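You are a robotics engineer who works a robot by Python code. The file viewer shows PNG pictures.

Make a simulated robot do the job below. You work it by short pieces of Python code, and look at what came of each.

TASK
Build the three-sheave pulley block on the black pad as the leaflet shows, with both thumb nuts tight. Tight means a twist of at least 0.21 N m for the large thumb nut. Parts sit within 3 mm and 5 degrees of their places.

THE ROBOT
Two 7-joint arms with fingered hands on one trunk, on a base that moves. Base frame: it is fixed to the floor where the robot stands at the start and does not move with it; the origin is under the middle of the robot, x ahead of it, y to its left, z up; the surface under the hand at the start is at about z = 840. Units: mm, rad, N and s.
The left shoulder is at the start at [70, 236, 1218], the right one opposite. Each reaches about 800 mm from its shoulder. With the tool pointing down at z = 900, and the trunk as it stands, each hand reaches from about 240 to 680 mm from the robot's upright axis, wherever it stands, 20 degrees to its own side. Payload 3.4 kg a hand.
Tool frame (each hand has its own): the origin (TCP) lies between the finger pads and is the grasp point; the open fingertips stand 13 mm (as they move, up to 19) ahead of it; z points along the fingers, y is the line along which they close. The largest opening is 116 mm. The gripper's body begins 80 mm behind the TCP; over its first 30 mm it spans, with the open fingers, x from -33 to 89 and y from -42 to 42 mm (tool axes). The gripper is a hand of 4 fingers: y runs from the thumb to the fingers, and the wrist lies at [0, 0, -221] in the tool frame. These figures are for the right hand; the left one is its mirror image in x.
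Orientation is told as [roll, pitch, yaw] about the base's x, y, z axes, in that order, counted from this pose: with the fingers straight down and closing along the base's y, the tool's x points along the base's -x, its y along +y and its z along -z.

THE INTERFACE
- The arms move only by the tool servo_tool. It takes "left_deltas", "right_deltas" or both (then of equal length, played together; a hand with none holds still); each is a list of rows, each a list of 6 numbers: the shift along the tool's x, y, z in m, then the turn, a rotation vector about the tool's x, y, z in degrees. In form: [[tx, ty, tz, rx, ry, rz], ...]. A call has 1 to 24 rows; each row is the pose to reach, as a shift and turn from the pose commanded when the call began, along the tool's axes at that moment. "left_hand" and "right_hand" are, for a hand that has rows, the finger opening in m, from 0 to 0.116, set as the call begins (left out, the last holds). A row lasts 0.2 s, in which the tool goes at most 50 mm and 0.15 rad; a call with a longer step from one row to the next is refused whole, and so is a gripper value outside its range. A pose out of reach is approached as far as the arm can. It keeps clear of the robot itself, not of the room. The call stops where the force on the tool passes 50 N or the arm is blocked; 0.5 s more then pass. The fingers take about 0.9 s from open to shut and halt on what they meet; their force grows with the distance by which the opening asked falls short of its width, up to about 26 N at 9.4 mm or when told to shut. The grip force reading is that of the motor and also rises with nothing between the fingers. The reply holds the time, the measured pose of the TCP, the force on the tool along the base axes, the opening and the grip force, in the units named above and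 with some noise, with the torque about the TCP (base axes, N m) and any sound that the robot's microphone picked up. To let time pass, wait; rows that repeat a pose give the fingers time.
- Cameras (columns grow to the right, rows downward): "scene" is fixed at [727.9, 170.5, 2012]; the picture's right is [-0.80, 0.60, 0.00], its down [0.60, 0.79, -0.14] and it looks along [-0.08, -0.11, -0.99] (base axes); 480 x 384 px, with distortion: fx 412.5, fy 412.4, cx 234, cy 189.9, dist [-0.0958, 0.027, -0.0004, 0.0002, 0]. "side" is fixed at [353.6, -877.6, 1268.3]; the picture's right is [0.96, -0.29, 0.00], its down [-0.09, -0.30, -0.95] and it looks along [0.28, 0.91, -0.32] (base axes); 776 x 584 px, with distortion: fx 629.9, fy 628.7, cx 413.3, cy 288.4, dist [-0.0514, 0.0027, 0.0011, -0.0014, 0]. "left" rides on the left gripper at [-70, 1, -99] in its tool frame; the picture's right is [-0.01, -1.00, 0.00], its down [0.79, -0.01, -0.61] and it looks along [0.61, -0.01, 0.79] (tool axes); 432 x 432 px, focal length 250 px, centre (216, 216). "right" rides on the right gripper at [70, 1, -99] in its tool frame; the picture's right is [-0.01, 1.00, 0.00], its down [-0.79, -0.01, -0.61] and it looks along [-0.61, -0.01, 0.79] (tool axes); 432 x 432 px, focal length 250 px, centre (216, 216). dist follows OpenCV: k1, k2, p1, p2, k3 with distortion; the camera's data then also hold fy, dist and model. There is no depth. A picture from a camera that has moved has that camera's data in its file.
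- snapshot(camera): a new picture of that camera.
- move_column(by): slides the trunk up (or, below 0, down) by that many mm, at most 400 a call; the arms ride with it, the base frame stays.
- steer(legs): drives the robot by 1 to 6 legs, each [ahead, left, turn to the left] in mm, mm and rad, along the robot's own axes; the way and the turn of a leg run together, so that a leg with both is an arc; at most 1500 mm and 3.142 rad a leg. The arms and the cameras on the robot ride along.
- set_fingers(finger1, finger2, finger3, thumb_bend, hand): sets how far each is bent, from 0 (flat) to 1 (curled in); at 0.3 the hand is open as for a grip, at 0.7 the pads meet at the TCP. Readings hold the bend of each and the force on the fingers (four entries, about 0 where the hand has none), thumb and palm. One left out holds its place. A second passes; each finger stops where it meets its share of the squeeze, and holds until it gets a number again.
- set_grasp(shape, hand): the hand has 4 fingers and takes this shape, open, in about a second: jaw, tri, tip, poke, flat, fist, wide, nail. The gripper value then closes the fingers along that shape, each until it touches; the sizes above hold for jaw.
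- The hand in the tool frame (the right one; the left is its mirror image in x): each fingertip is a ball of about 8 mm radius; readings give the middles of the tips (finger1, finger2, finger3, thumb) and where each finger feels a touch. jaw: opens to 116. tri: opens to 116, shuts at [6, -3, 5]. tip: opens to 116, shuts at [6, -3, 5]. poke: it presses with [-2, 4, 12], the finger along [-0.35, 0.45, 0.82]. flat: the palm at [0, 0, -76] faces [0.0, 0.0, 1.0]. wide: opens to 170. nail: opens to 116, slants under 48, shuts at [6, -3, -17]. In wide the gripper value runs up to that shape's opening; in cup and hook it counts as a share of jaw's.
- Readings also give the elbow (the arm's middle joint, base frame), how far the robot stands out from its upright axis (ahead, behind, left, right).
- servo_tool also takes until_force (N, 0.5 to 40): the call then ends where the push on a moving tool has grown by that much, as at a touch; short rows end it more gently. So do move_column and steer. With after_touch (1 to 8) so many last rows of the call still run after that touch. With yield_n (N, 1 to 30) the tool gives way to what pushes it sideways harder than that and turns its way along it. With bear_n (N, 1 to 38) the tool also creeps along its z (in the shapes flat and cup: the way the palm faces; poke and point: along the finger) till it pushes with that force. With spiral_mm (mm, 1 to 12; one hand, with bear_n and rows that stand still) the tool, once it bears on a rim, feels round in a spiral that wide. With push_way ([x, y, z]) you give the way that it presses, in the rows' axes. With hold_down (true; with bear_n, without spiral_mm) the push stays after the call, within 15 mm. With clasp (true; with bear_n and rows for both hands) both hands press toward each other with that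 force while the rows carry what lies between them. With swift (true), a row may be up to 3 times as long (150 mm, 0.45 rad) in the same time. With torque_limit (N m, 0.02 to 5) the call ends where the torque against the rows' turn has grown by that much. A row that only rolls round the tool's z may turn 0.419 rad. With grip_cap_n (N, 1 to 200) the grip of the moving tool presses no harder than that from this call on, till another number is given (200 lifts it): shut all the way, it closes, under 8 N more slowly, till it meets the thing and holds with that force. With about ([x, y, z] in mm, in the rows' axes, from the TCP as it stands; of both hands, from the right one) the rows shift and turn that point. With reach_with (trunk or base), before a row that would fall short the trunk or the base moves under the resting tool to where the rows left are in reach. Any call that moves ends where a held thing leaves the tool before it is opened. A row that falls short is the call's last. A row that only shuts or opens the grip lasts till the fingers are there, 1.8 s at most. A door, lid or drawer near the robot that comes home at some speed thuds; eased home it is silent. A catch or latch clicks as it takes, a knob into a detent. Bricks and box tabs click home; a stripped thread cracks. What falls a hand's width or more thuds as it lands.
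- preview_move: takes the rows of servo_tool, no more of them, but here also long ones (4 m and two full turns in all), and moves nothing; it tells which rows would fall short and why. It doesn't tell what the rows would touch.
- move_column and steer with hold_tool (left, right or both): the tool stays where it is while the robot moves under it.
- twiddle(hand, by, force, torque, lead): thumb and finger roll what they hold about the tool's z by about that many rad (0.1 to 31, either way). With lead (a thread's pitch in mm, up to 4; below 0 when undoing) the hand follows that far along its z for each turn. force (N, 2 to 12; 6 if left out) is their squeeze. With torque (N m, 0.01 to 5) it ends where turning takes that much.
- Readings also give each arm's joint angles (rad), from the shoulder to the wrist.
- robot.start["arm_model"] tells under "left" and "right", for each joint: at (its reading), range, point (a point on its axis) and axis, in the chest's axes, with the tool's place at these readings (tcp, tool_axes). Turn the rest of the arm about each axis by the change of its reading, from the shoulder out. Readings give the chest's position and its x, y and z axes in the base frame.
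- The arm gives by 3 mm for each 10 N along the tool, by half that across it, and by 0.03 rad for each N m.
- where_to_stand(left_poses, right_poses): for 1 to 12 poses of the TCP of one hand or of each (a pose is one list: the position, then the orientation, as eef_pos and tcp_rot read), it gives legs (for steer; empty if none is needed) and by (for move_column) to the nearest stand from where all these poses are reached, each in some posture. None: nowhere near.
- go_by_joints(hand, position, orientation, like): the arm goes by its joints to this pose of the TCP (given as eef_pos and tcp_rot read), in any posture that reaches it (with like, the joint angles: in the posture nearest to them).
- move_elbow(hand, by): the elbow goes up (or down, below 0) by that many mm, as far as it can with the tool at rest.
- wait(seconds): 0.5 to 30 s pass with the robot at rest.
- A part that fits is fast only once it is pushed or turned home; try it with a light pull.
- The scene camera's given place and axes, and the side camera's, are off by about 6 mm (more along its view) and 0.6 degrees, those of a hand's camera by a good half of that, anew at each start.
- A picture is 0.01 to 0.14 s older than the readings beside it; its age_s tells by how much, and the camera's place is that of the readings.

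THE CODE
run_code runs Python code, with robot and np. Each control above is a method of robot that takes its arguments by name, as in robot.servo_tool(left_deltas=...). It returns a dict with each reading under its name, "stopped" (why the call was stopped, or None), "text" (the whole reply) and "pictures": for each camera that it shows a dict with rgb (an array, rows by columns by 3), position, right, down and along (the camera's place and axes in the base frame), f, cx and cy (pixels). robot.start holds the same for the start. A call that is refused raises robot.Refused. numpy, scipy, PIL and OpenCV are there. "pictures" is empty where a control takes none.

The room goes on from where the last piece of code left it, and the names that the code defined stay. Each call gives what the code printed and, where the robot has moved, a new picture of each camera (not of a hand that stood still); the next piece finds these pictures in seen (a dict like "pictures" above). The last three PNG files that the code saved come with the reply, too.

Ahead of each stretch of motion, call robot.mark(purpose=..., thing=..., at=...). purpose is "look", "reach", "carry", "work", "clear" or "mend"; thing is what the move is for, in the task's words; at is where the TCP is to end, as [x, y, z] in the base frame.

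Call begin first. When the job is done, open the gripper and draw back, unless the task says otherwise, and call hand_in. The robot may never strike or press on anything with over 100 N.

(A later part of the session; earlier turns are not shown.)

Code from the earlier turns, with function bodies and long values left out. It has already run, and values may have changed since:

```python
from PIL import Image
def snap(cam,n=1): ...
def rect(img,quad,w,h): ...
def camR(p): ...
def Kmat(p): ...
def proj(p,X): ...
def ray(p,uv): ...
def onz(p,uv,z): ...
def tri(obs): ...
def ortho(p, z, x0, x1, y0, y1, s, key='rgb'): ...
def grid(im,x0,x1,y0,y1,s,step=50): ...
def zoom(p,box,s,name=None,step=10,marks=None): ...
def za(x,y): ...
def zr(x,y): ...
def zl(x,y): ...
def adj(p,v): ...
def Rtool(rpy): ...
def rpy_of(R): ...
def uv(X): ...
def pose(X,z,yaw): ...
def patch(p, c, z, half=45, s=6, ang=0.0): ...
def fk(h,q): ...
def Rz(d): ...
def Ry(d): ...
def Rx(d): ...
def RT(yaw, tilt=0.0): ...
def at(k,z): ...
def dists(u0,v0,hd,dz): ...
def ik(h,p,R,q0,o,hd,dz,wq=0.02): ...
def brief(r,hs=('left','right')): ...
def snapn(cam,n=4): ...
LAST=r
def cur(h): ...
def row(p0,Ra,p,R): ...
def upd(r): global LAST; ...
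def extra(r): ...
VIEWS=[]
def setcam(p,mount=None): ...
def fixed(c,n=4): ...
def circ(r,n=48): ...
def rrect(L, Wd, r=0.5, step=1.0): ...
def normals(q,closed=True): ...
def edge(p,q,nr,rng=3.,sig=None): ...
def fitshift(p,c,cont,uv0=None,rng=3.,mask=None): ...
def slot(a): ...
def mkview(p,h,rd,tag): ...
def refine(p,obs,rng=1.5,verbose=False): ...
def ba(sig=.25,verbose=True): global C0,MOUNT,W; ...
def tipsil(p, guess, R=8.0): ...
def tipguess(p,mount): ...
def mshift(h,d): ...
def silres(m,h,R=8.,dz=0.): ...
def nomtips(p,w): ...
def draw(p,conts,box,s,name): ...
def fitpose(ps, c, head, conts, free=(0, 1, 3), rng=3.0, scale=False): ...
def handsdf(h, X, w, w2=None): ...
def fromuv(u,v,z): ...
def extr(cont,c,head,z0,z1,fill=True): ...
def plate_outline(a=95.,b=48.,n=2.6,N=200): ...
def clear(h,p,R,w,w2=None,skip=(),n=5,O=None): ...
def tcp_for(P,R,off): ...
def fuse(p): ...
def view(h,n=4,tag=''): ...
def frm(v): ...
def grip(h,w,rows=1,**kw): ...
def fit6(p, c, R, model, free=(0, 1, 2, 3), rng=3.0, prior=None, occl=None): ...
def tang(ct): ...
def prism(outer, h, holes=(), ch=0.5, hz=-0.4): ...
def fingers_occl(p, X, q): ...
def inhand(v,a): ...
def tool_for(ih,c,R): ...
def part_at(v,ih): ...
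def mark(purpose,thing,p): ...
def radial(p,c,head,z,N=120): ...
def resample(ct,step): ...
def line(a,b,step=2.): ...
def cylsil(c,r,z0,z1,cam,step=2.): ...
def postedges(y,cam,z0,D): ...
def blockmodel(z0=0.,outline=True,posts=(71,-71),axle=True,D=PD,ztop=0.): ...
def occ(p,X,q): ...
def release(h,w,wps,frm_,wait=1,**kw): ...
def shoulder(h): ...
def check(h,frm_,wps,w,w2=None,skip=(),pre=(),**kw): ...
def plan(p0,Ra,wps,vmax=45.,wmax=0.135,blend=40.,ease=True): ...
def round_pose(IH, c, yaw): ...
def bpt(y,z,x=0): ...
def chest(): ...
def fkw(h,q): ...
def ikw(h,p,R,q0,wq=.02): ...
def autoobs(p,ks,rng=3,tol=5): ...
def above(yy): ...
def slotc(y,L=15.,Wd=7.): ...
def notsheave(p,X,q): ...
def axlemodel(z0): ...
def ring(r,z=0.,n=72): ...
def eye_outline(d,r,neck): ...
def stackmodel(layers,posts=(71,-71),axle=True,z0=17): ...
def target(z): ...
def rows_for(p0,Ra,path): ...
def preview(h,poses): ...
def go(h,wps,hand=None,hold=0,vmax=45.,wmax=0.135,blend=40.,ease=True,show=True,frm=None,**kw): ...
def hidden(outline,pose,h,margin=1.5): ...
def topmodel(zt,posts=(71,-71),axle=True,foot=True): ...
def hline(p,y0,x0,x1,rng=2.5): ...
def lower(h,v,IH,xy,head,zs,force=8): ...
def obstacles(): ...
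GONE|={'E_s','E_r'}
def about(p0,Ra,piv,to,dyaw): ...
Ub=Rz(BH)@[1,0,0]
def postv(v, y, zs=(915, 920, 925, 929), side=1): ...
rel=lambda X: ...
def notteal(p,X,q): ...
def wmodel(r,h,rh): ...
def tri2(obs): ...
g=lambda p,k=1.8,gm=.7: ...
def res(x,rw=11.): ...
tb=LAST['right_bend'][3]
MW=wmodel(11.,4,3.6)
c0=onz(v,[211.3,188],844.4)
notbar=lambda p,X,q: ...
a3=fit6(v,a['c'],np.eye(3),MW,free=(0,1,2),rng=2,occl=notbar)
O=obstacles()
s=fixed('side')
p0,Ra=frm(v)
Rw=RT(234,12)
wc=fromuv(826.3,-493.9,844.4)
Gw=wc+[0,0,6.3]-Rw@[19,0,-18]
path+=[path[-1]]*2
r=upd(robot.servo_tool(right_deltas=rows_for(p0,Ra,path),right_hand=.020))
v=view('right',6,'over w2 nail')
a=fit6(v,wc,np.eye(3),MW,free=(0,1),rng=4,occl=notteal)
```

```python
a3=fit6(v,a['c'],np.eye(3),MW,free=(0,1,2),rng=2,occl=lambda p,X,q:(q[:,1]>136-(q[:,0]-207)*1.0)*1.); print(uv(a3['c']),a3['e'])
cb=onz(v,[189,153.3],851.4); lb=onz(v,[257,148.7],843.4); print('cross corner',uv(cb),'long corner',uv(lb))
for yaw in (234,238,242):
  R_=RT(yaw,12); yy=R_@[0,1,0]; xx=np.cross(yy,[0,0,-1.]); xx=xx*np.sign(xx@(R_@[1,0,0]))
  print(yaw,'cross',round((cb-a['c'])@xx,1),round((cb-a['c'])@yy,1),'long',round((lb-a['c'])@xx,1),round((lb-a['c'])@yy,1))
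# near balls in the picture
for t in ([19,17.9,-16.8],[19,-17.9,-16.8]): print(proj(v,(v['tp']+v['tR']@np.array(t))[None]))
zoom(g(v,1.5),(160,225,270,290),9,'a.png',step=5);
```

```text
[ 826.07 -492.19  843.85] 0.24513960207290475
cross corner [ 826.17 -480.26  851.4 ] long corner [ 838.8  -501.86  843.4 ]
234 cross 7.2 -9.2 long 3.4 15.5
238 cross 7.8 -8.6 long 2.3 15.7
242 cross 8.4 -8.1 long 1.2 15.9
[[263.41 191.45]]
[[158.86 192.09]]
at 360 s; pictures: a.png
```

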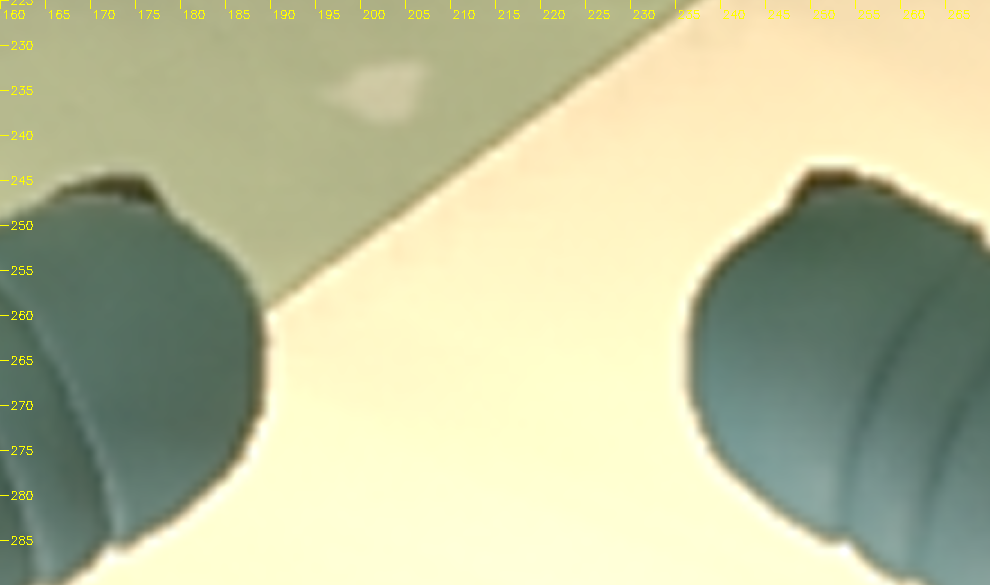

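```python
wc=(a['c']+a3['c'])/2; Rw=RT(233.5,12); yy=Rw@[0,1,0]; xx=Rw@[1,0,0]; xx[2]=0; xx/=np.linalg.norm(xx)
Gw=np.r_[wc[:2],850.4]-0.5*xx-Rw@[19,0,-16.8]
p0,Ra=frm(v)
path=[(Gw+[0,0,z],Rw) for z in (8,4.5,2.8,2.8)]
r=upd(robot.servo_tool(right_deltas=rows_for(p0,Ra,path),until_force=2.5)); brief(r,['right']); print(r['right_finger forces'])
v=view('right',6,'at w2 nail')
a=fit6(v,wc,np.eye(3),MW,free=(0,1,2),rng=4,occl=lambda p,X,q:notteal(p,X,q)*((X-wc)@fromuv(0,1,0)<6)); print(uv(a['c']),a['e'],a['n'],inhand(v,a)[0])
Bm=v['tp']+v['tR']@[19,0,-16.8]; print('balls rel',(Bm-a['c'])@xx,(Bm-a['c'])@yy,Bm[2]-a['c'][2])
zoom(g(v,1.2),(145,110,285,230),7,'a.png',step=5,marks=a['pts'][0]);
```

```text
t 361.1 stopped: None
  right [914.0, -282.9, 841.7] [   0.06  -11.92 -126.11] F [-0.1, 0.4, 0.4] w 20.2 g 0.1 q [1.194, 1.08, -1.908, 1.328, -1.614, 1.087, -1.628]
[0.1, 0.0, 0.0, 0.0, 0.1, 0.0]
view 112 at w2 nail tcp [ 912.96 -282.88  841.84] d [-2.08  0.03  0.28]
[ 826.93 -492.93  843.8 ] 0.30073536483962454 86 [20.94 -0.41 -6.45]
balls rel 0.24970138845495635 0.41057748358231955 10.53272006605971
at 361 s; pictures: scene, right, side, a.png
```

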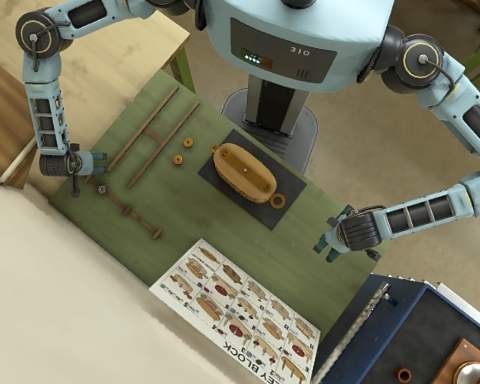

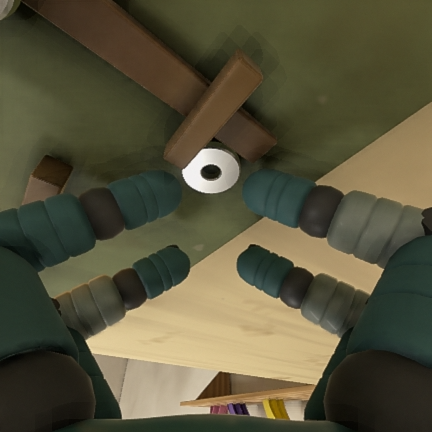

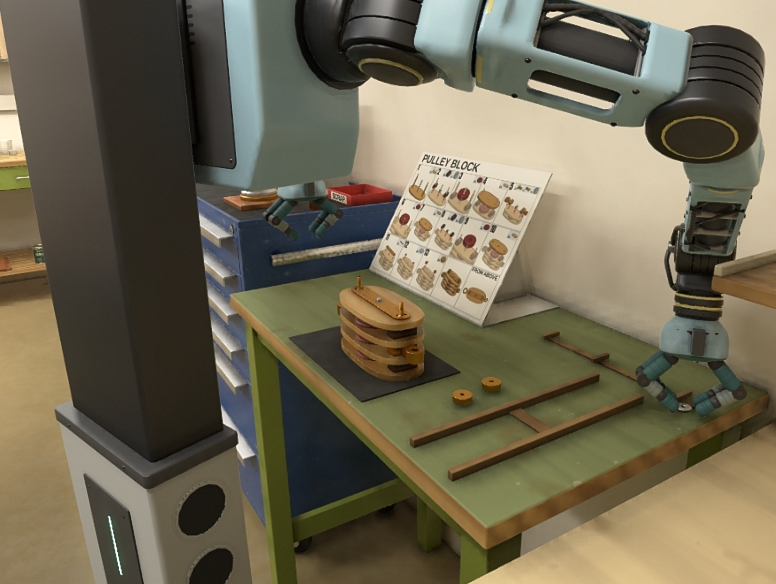

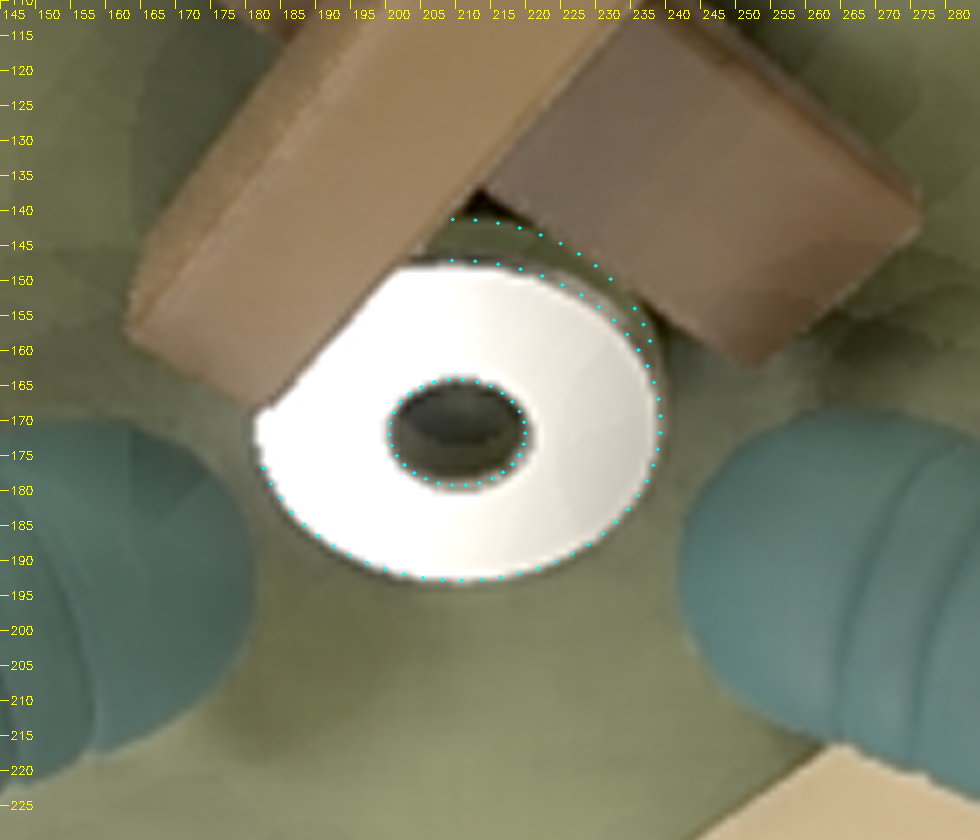

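```python
r=upd(robot.servo_tool(right_deltas=[[0,0,0.0015,0,0,0]]+[[0,0,0.0025,0,0,0]]*4,bear_n=4)); brief(r,['right']); print(r['right_fingertips'],r['right_finger forces'],r.get('right_touch'))
v=view('right',6,'w2 pressed')
a=fit6(v,a['c'],np.eye(3),MW,free=(0,1,2),rng=4,occl=lambda p,X,q:notteal(p,X,q)*((X-wc)@fromuv(0,1,0)<6)); print(uv(a['c']),a['e'],a['n'],inhand(v,a)[0])
Bm=v['tp']+v['tR']@[19,0,-16.8]; print('balls rel',(Bm-a['c'])@xx,(Bm-a['c'])@yy,Bm[2]-a['c'][2])
zoom(g(v,1.2),(145,110,285,230),7,'a.png',step=5,marks=a['pts'][0]);
```

```text
t 362.3 stopped: None
  right [911.7, -285.4, 836.0] [   0.17  -11.86 -126.17] F [0.8, -0.8, 5.4] w 20.5 g 0.2 q [1.18, 1.073, -1.908, 1.316, -1.614, 1.07, -1.632]
[[18.4, 17.7, -18.3], [-18.6, 17.8, -17.2], [-20.0, -17.8, -17.4], [19.0, -18.1, -18.4]] [2.9, 0.0, 0.0, 0.0, 2.4, 0.0] [[22.9, 16.1, -9.3], None, None, [22.5, -16.3, -9.0]]
view 113 w2 pressed tcp [ 911.88 -284.68  836.41] d [0.35 1.45 0.82]
[ 826.61 -493.46  843.79] 0.28744476509164063 87 [ 21.33  -0.38 -12.  ]
balls rel -1.295839313287665 0.37829867706548015 5.179595917220581
at 362 s; pictures: scene, right, side, a.png
```

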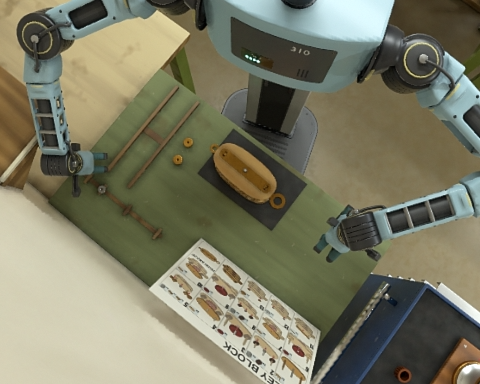

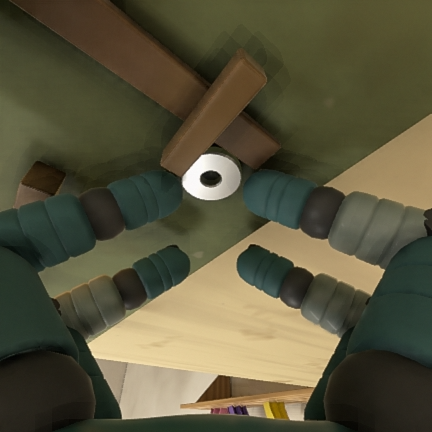

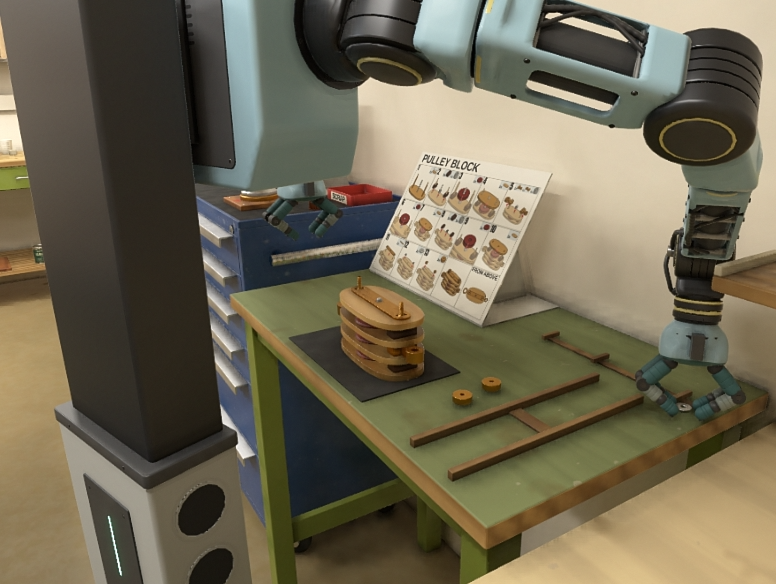

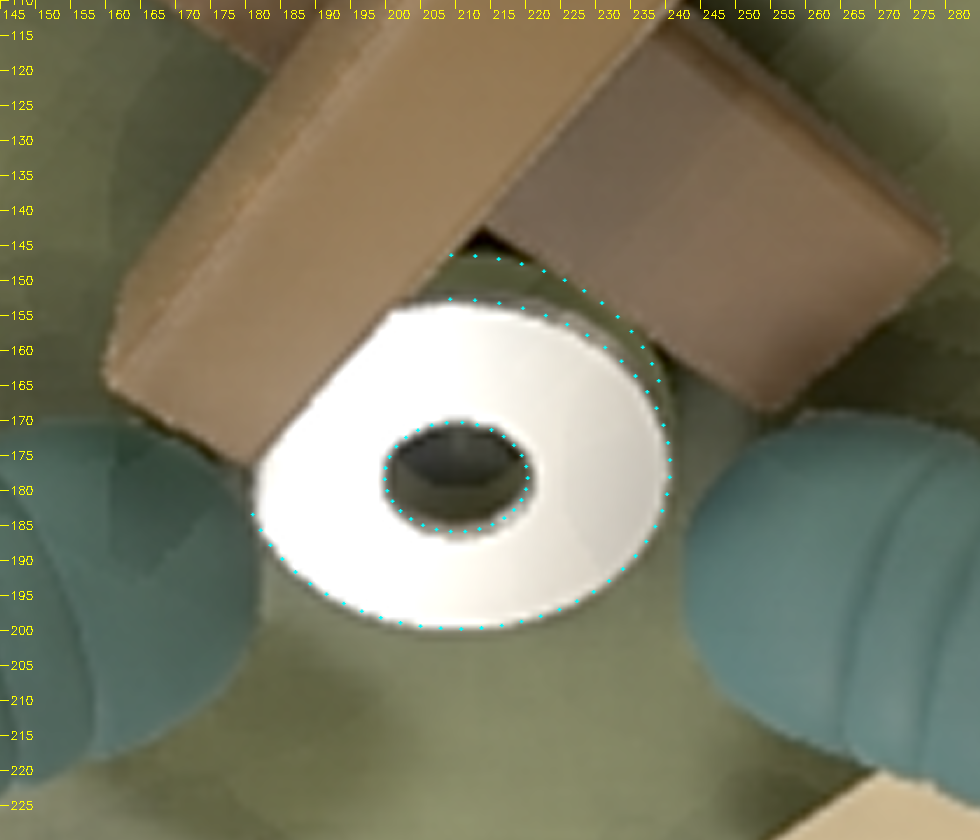

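```python
dx=v['tR'].T@(1.4*xx)/1000
r=upd(robot.servo_tool(right_deltas=[[dx[0],dx[1],dx[2],0,0,0]]*2,bear_n=4)); brief(r,['right']); print(r['right_finger forces'])
v=view('right',4,'w2 pressed 2')
a=fit6(v,a['c'],np.eye(3),MW,free=(0,1,2),rng=4,occl=lambda p,X,q:notteal(p,X,q)*((X-wc)@fromuv(0,1,0)<6)); print(uv(a['c']),a['e'],a['n'],inhand(v,a)[0])
if 19.3<inhand(v,a)[0][0]<21:
    r=upd(robot.servo_tool(right_deltas=[[0,0,0,0,0,0]]*2,right_hand=0.,grip_cap_n=5,bear_n=4)); brief(r,['right']); print(r['right_fingertips'],r['right_finger forces'],r.get('right_touch'))
    v=view('right',6,'w2 nail grip')
    a=fit6(v,a['c'],np.eye(3),MW,free=(0,1,2),rng=4,occl=lambda p,X,q:notteal(p,X,q)*((X-wc)@fromuv(0,1,0)<6)); print(uv(a['c']),a['e'],a['n'],inhand(v,a)[0])
zoom(g(v,1.2),(145,110,285,230),7,'a.png',step=5,marks=a['pts'][0]);
```

```text
t 362.9 stopped: None
  right [911.9, -284.9, 836.3] [   0.06  -11.8  -125.99] F [-0.6, -1.7, 5.1] w 19.6 g 0.1 q [1.18, 1.072, -1.906, 1.312, -1.613, 1.072, -1.635]
[2.2, 0.1, 0.0, 0.0, 2.8, 0.0]
view 114 w2 pressed 2 tcp [ 912.1  -284.22  836.7 ] d [0.4  1.35 0.79]
[ 826.67 -493.47  843.84] 0.27762621272564303 82 [ 20.93  -0.21 -11.66]
t 364.0 stopped: None
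  right [911.7, -284.5, 836.9] [   0.    -11.8  -126.34] F [-1.1, -2.6, 4.7] w 6.7 g 5.0 q [1.18, 1.07, -1.906, 1.311, -1.613, 1.073, -1.634]
[[19.8, 14.2, -17.1], [-18.6, 7.3, -17.0], [-18.2, -6.4, -17.1], [18.7, -13.6, -17.5]] [3.8, 0.1, 0.0, 0.0, 1.8, 0.0] [[23.8, 13.7, -11.7], None, None, [19.9, -8.8, -11.9]]
view 115 w2 nail grip tcp [ 911.19 -284.75  836.55] d [-1.02 -0.5  -0.69]
[ 825.89 -495.63  843.55] 0.31612662954889953 71 [ 19.98   1.32 -11.32]
at 364 s; pictures: scene, right, side, a.png
```

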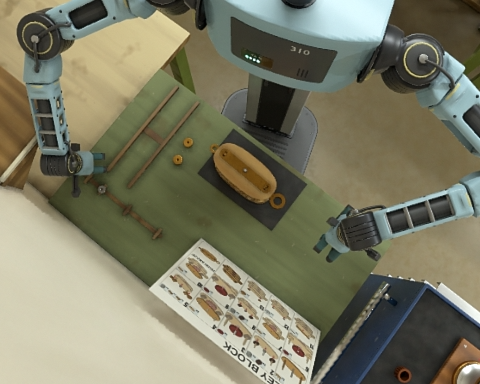

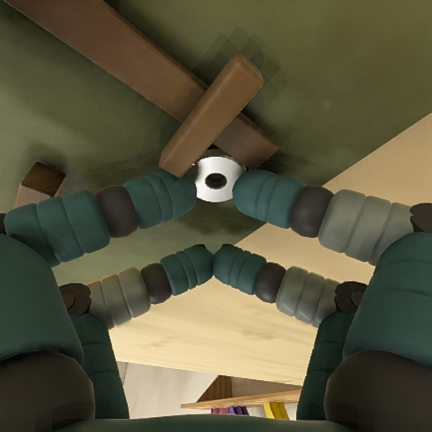

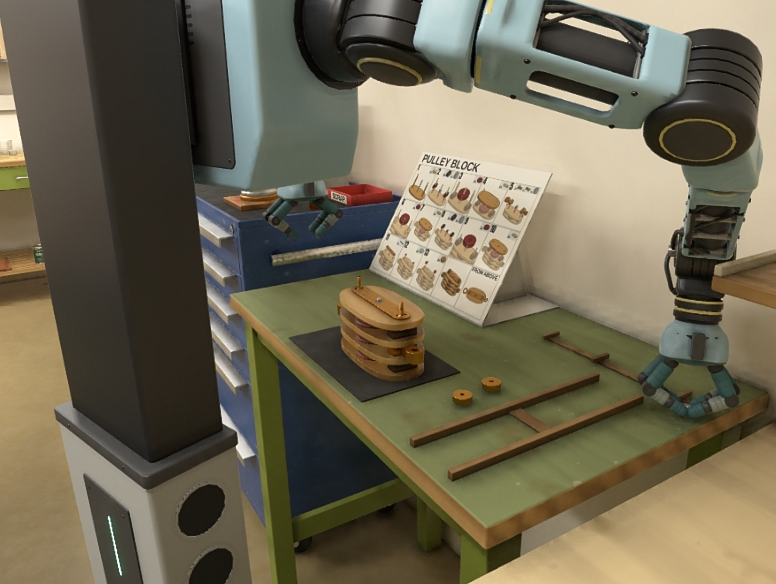

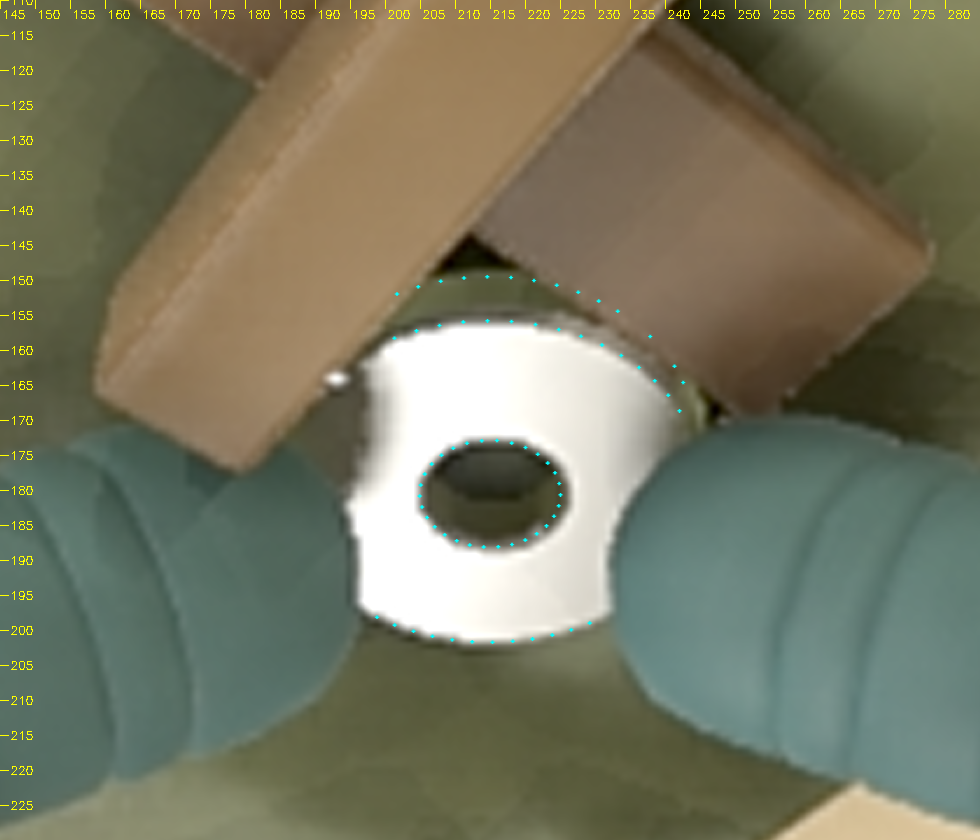

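```python
dx=v['tR'].T@(-2.2*xx)/1000
r=upd(robot.servo_tool(right_deltas=[[dx[0],dx[1],dx[2],0,0,0]]*3,right_hand=0.,grip_cap_n=7,bear_n=4)); brief(r,['right']); print(r['right_fingertips'],r['right_finger forces'],r.get('right_touch'))
v=view('right',6,'w2 nail grip 2')
c0=v['tp']+v['tR']@[20,0.5,-11.4]
a=fit6(v,c0,np.eye(3),MW,free=(0,1,2),rng=4,occl=lambda p,X,q:notteal(p,X,q)*((X-c0)@fromuv(0,1,0)<6)); print(uv(a['c']),a['e'],a['n'],inhand(v,a)[0])
zoom(g(v,1.2),(145,110,285,230),7,'a.png',step=5,marks=a['pts'][0]);
```

```text
t 364.8 stopped: None
  right [912.2, -285.2, 836.8] [   0.06  -11.75 -126.22] F [0.9, 0.4, 2.5] w 6.9 g 7.2 q [1.182, 1.077, -1.906, 1.319, -1.616, 1.072, -1.63]
[[18.6, 14.1, -17.9], [-18.5, 5.9, -18.8], [-18.6, -5.4, -19.0], [18.7, -13.6, -17.5]] [7.7, 0.0, 0.0, 0.1, 7.4, 0.0] [[22.3, 10.0, -8.8], None, None, [18.2, -10.0, -10.1]]
view 116 w2 nail grip 2 tcp [ 911.43 -284.66  837.14] d [-1.55  1.07  0.69]
[ 826.67 -495.02  844.66] 0.4046772226031913 61 [ 20.64   1.21 -11.99]
at 365 s; pictures: scene, side, a.png
```

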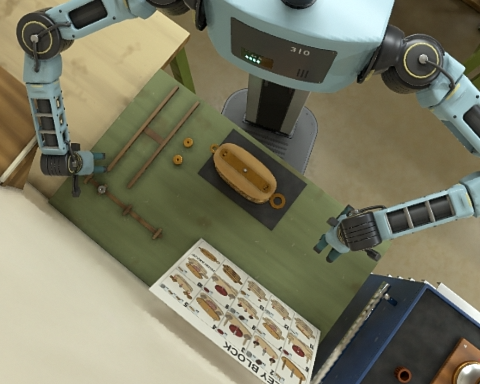

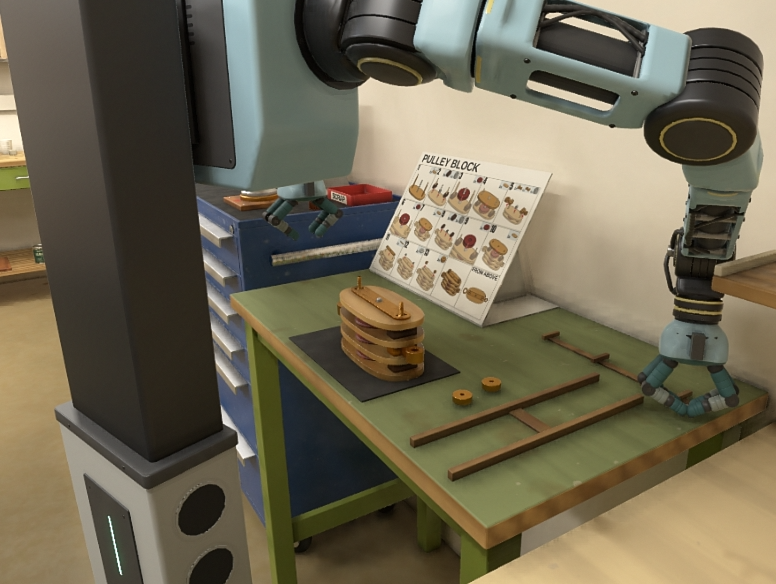

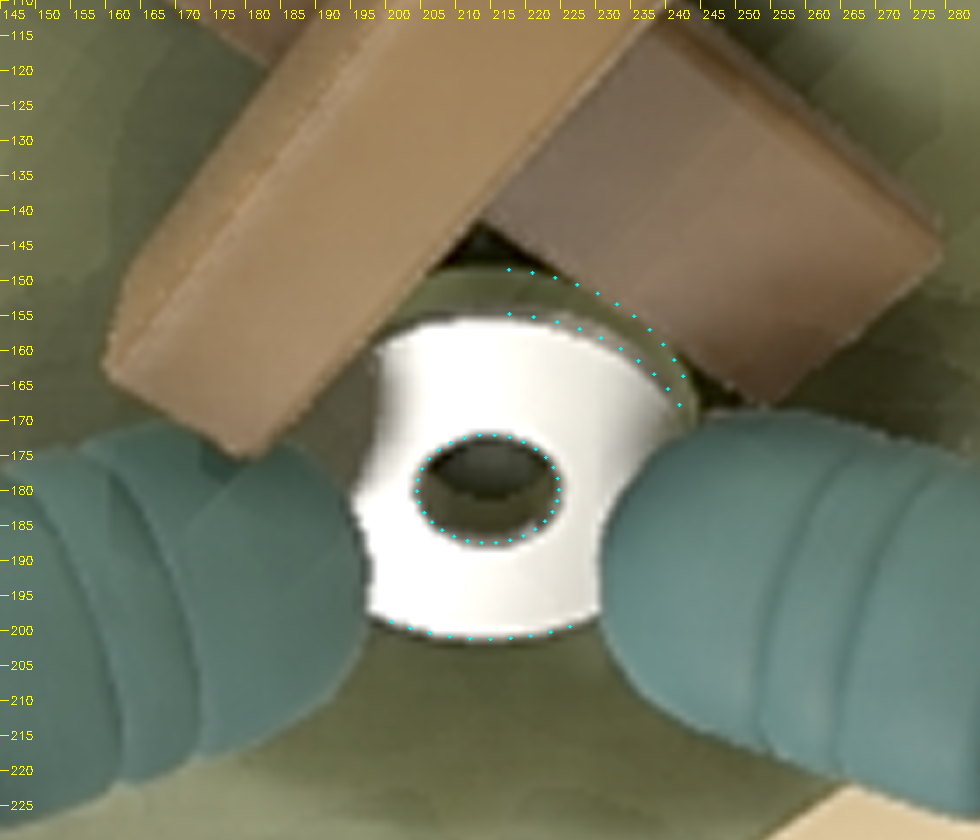

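```python
IH=inhand(v,a); GONE.add('w2')
tpL=bpt(71,0)+1.0*Ub; tpR=bpt(-71,0)+1.0*Ub
pe,Rh=round_pose(IH,[tpR[0],tpR[1],940.3],265)
mark('carry','washer',pe)
p0,Ra=frm(v)
path=[(p0+[0,0,z]-k*xx,Ra) for z,k in ((2,1),(6,2),(13,3),(22,3))]
r=upd(robot.servo_tool(right_deltas=rows_for(p0,Ra,path))); brief(r,['right']); print(r['right_fingertips'],r['right_finger forces'],r.get('right_touch'))
v=view('right',6,'w2 lifted'); c,R=part_at(v,IH)
a=fit6(v,c,R,MW,free=(0,1,2,4,5),rng=4,prior=[2,2,1.5,3,4,4],occl=notteal); print(uv(a['c']),a['x'],a['e'],a['n'],inhand(v,a)[0])
zoom(g(v,1.2),(145,110,285,230),7,'a.png',step=5,marks=a['pts'][0]);
```

```text
t 366.0 stopped: None
  right [909.8, -289.5, 858.5] [   0.06  -11.86 -126.17] F [0.2, 0.2, -0.6] w 5.7 g 3.0 q [1.223, 1.136, -1.897, 1.401, -1.635, 1.121, -1.614]
[[18.5, 12.6, -17.2], [-18.9, 7.2, -18.3], [-19.4, -7.0, -18.7], [18.5, -13.0, -16.9]] [3.4, 0.0, 0.0, 0.0, 3.5, 0.0] [[21.3, 11.7, -9.0], None, None, [19.7, -10.1, -9.2]]
view 117 w2 lifted tcp [ 909.22 -288.83  858.45] d [-1.17  1.34 -0.1 ]
[ 821.44 -499.27  862.15] [-1.75 -1.32 -3.77  0.   -2.13  0.59] 0.3903924923950189 79 [19.37  0.58 -7.87]
at 366 s; pictures: scene, right, side, a.png
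```

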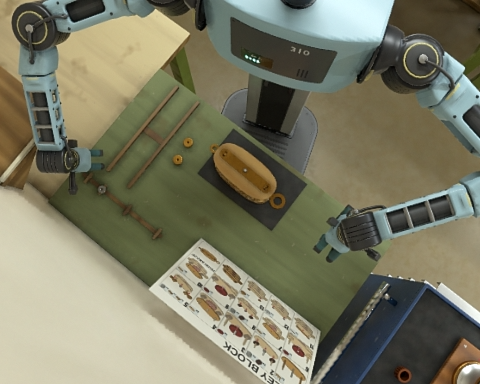

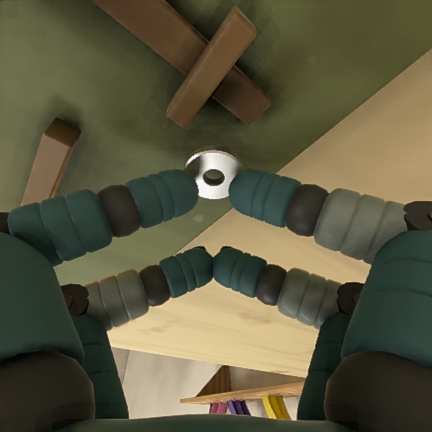

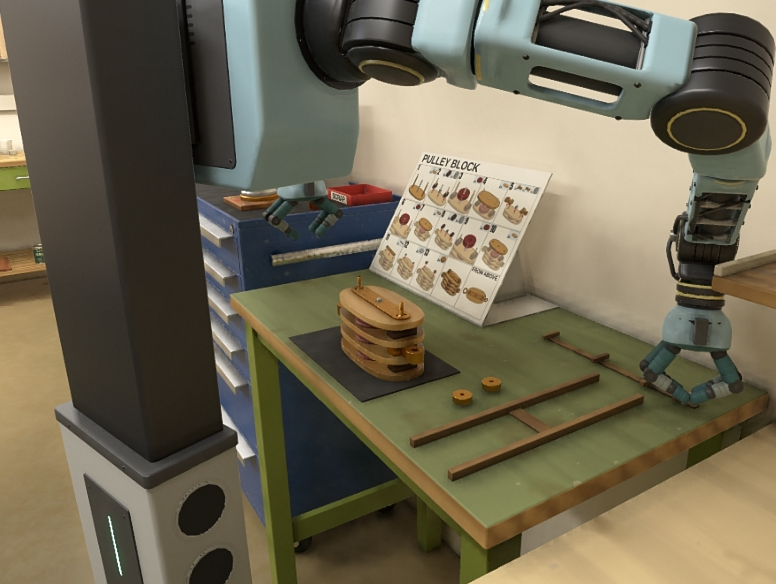

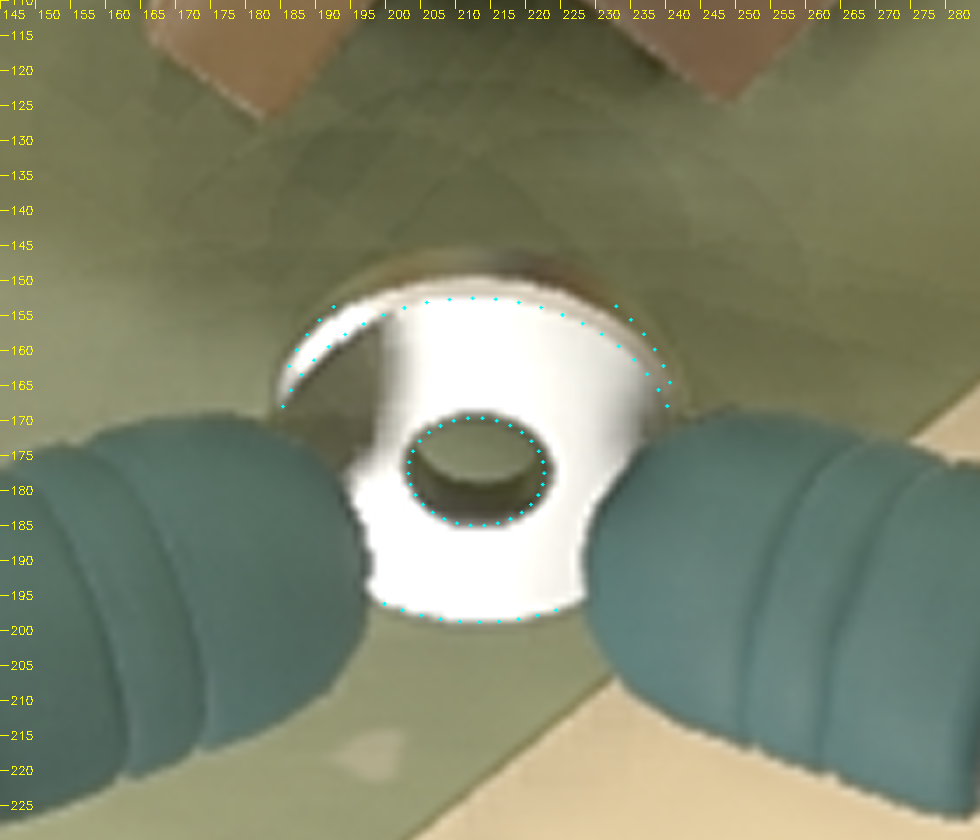

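```python
r=upd(robot.wait(seconds=1.0)); brief(r,['right']); print(r['right_fingertips'],r['right_finger forces'],r.get('right_touch'))
v2=view('right',6,'w2 lifted 2')
Image.fromarray(np.hstack([zoom(g(x,1.0),(175,135,250,210),7,None,step=5) for x in (v,v2)])).save('a.png')
```

```text
t 367.0 stopped: None
  right [909.9, -289.5, 858.3] [   0.06  -11.97 -126.17] F [0.2, -0.6, 0.5] w 5.7 g 3.4 q [1.223, 1.134, -1.897, 1.4, -1.634, 1.122, -1.616]
[[18.5, 12.6, -17.2], [-18.9, 7.2, -18.3], [-19.4, -7.0, -18.7], [18.5, -13.0, -16.9]] [3.3, 0.0, 0.0, 0.1, 3.6, 0.0] [[20.8, 10.1, -9.6], None, None, [19.2, -10.3, -8.8]]
view 118 w2 lifted 2 tcp [ 909.26 -288.83  858.32] d [-1.28  1.35  0.05]
at 367 s; pictures: scene, side, a.png
```

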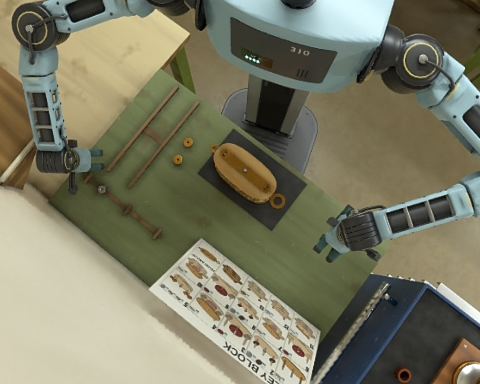

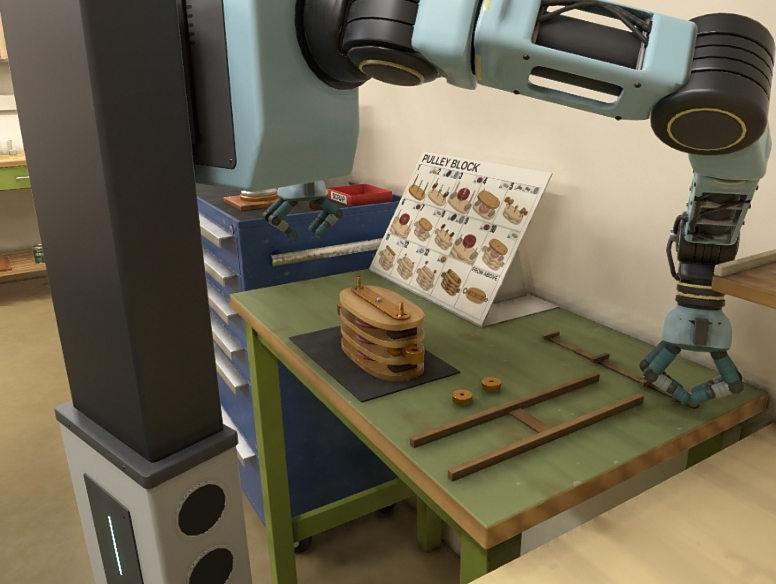

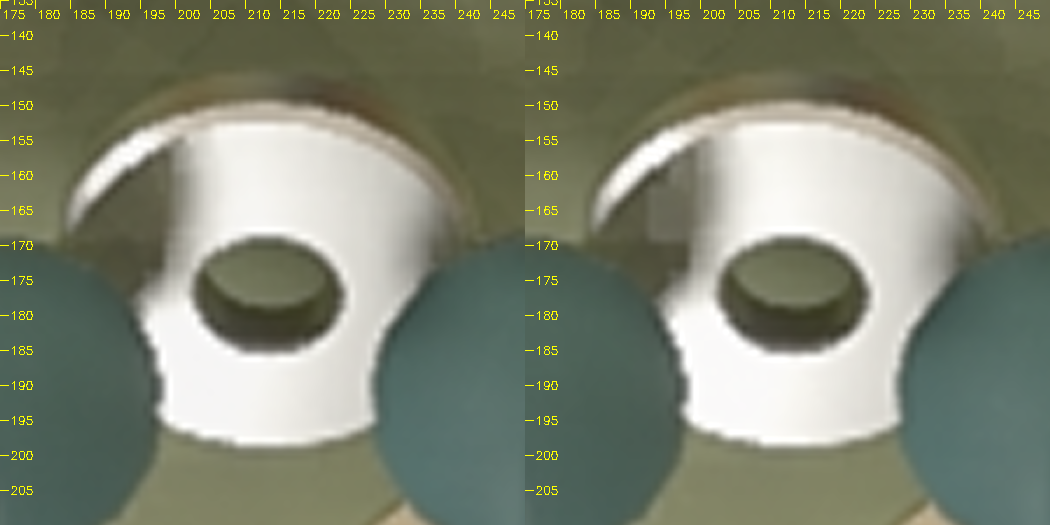

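```python
import inspect
print(LAST['text'])
from PIL import Image
v=view('right',6,'w2 held')
print(v.keys())
sc=fixed('scene'); sd=fixed('side')
Image.fromarray(np.clip(sc['rgb'],0,255).astype('uint8')).resize((1200,960),Image.BICUBIC).save('a.png')
Image.fromarray(np.clip(sd['rgb'],0,255).astype('uint8')).resize((1164,876),Image.BICUBIC).save('b.png')
zoom(v,(150,110,280,240),7,'c.png')
```

```text
clock: 367.0
left_eef_pos: [499.8, 293.1, 974.2]
left_tcp_rot: [0.006, 0.006, 1.801]
left_ft_force: [0.4, 0.1, 0.3]
left_mean force: [-0.11, 0.3, -0.24]
left_ft_torque: [-0.02, -0.02, 0.02]
left_width: 32.7
left_grip_force: 0.1
left_shape: nail
left_bend: [0.62, 0.62, 0.63, 0.48]
left_finger forces: [0.0, 0.1, 0.0, 0.1, 0.0, 0.0]
left_fingertips: [[-19.0, 23.0, -16.9], [18.9, 23.5, -16.6], [18.7, -23.9, -16.9], [-18.4, -24.9, -17.7]]
left_joint angles: [1.297, 1.253, -1.689, 2.15, -1.85, 1.306, 0.585]
left_elbow: [216.7, 371.1, 1283.9]
right_eef_pos: [909.9, -289.5, 858.3]
right_tcp_rot: [0.001, -0.209, -2.202]
right_ft_force: [0.2, -0.6, 0.5]
right_mean force: [0.06, -0.04, -0.28]
right_ft_torque: [-0.01, 0.03, 0.0]
right_width: 5.7
right_grip_force: 3.4
right_shape: nail
right_bend: [0.72, 0.76, 0.76, 0.48]
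right_finger forces: [3.3, 0.0, 0.0, 0.1, 3.6, 0.0]
right_fingertips: [[18.5, 12.6, -17.2], [-18.9, 7.2, -18.3], [-19.4, -7.0, -18.7], [18.5, -13.0, -16.9]]
right_touch: [[20.8, 10.1, -9.6], -, -, [19.2, -10.3, -8.8]]
right_joint angles: [1.223, 1.134, -1.897, 1.4, -1.634, 1.122, -1.616]
right_elbow: [763.8, -421.8, 1262.9]
trunk travel left (down, up): [-825.0, 115.0]
robot x, y, heading: [337.5, -136.6, 0.59]
stands out: [509.0, 263.0, 553.0, 538.0]
chest position: [338.3, -134.3, 1318.5]
chest axes: [[0.8352, 0.55, -0.0022], [-0.55, 0.8352, 0.0003], [0.002, 0.001, 1.0]]
view 119 w2 held tcp [ 909.26 -288.83  858.32] d [-1.28  1.35  0.05]
dict_keys(['position', 'right', 'down', 'along', 'f', 'cx', 'cy', 'age_s', 'rgb', 'f32', 'spread', 'cam', 'given', 'tp', 'tR', 'tag', 'obs', 'id', 'tips', 'sp', 'tp0', 'tR0', 'd'])
at 367 s; pictures: a.png, b.png, c.png
```

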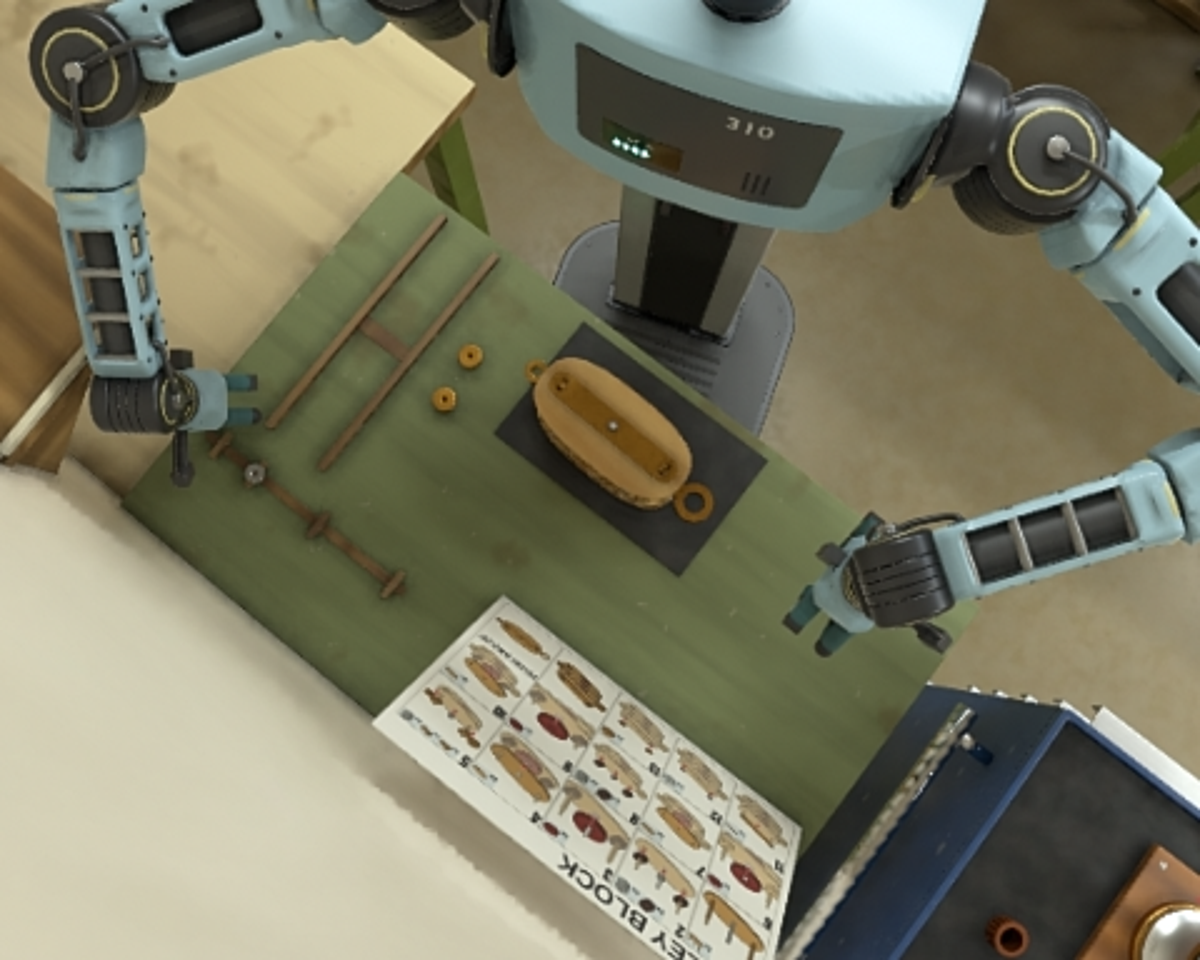

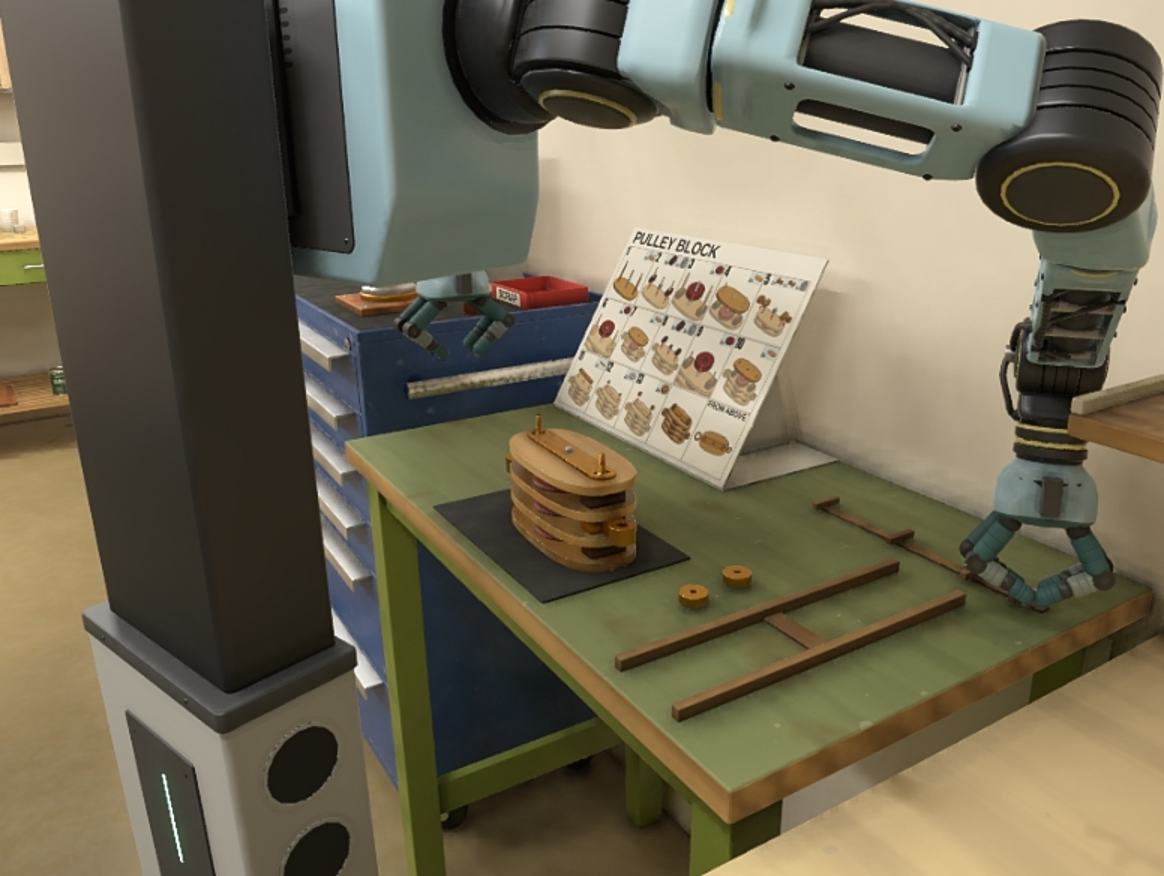

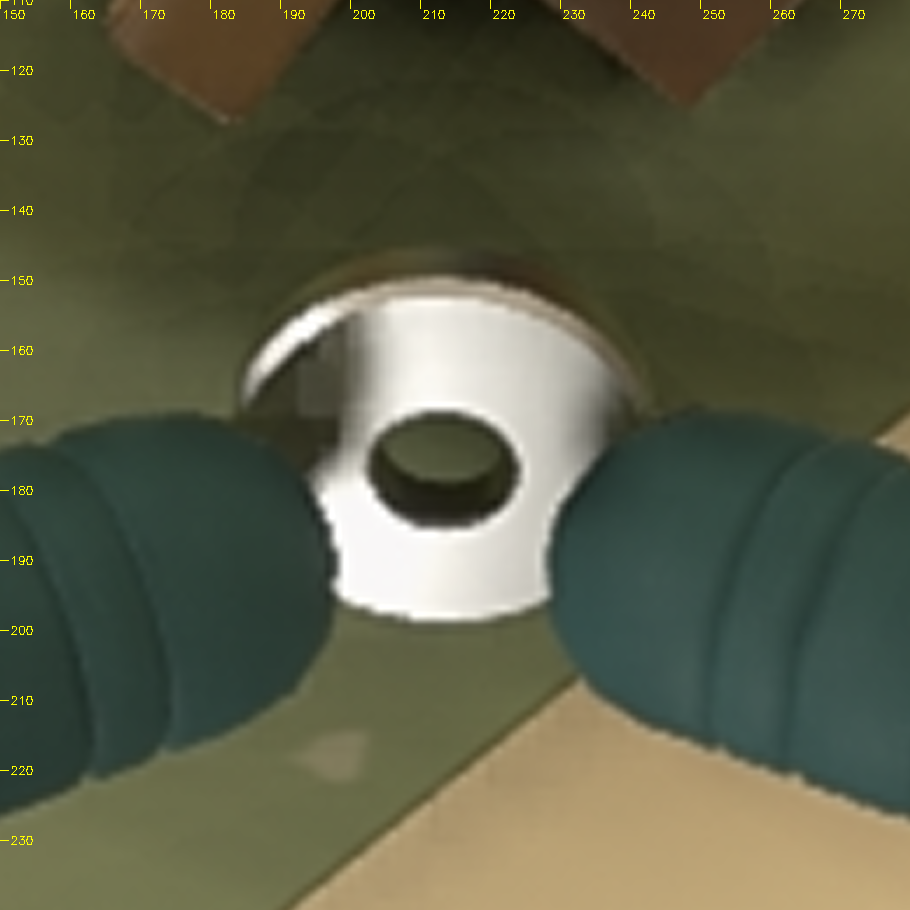

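```python
from scipy.ndimage import map_coordinates
from scipy.optimize import least_squares
def radial_edges(p,c,angs,r0,r1,sign,ch=None):
    im=p['f32'].mean(2) if ch is None else ch
    out=[]
    for a in angs:
        d=np.array([np.cos(np.radians(a)),np.sin(np.radians(a))]); rs=np.arange(r0,r1,.1)
        P=np.array(c)+rs[:,None]*d
        s=map_coordinates(im,[P[:,1]-.5,P[:,0]-.5],order=1); from scipy.ndimage import gaussian_filter1d
        gr=gaussian_filter1d(s,5,order=1)*sign; i=gr.argmax()
        out.append(np.r_[P[i],gr[i]*10])
    return np.array(out)
```

```text
at 367 s; pictures: none, as the robot has not moved
```

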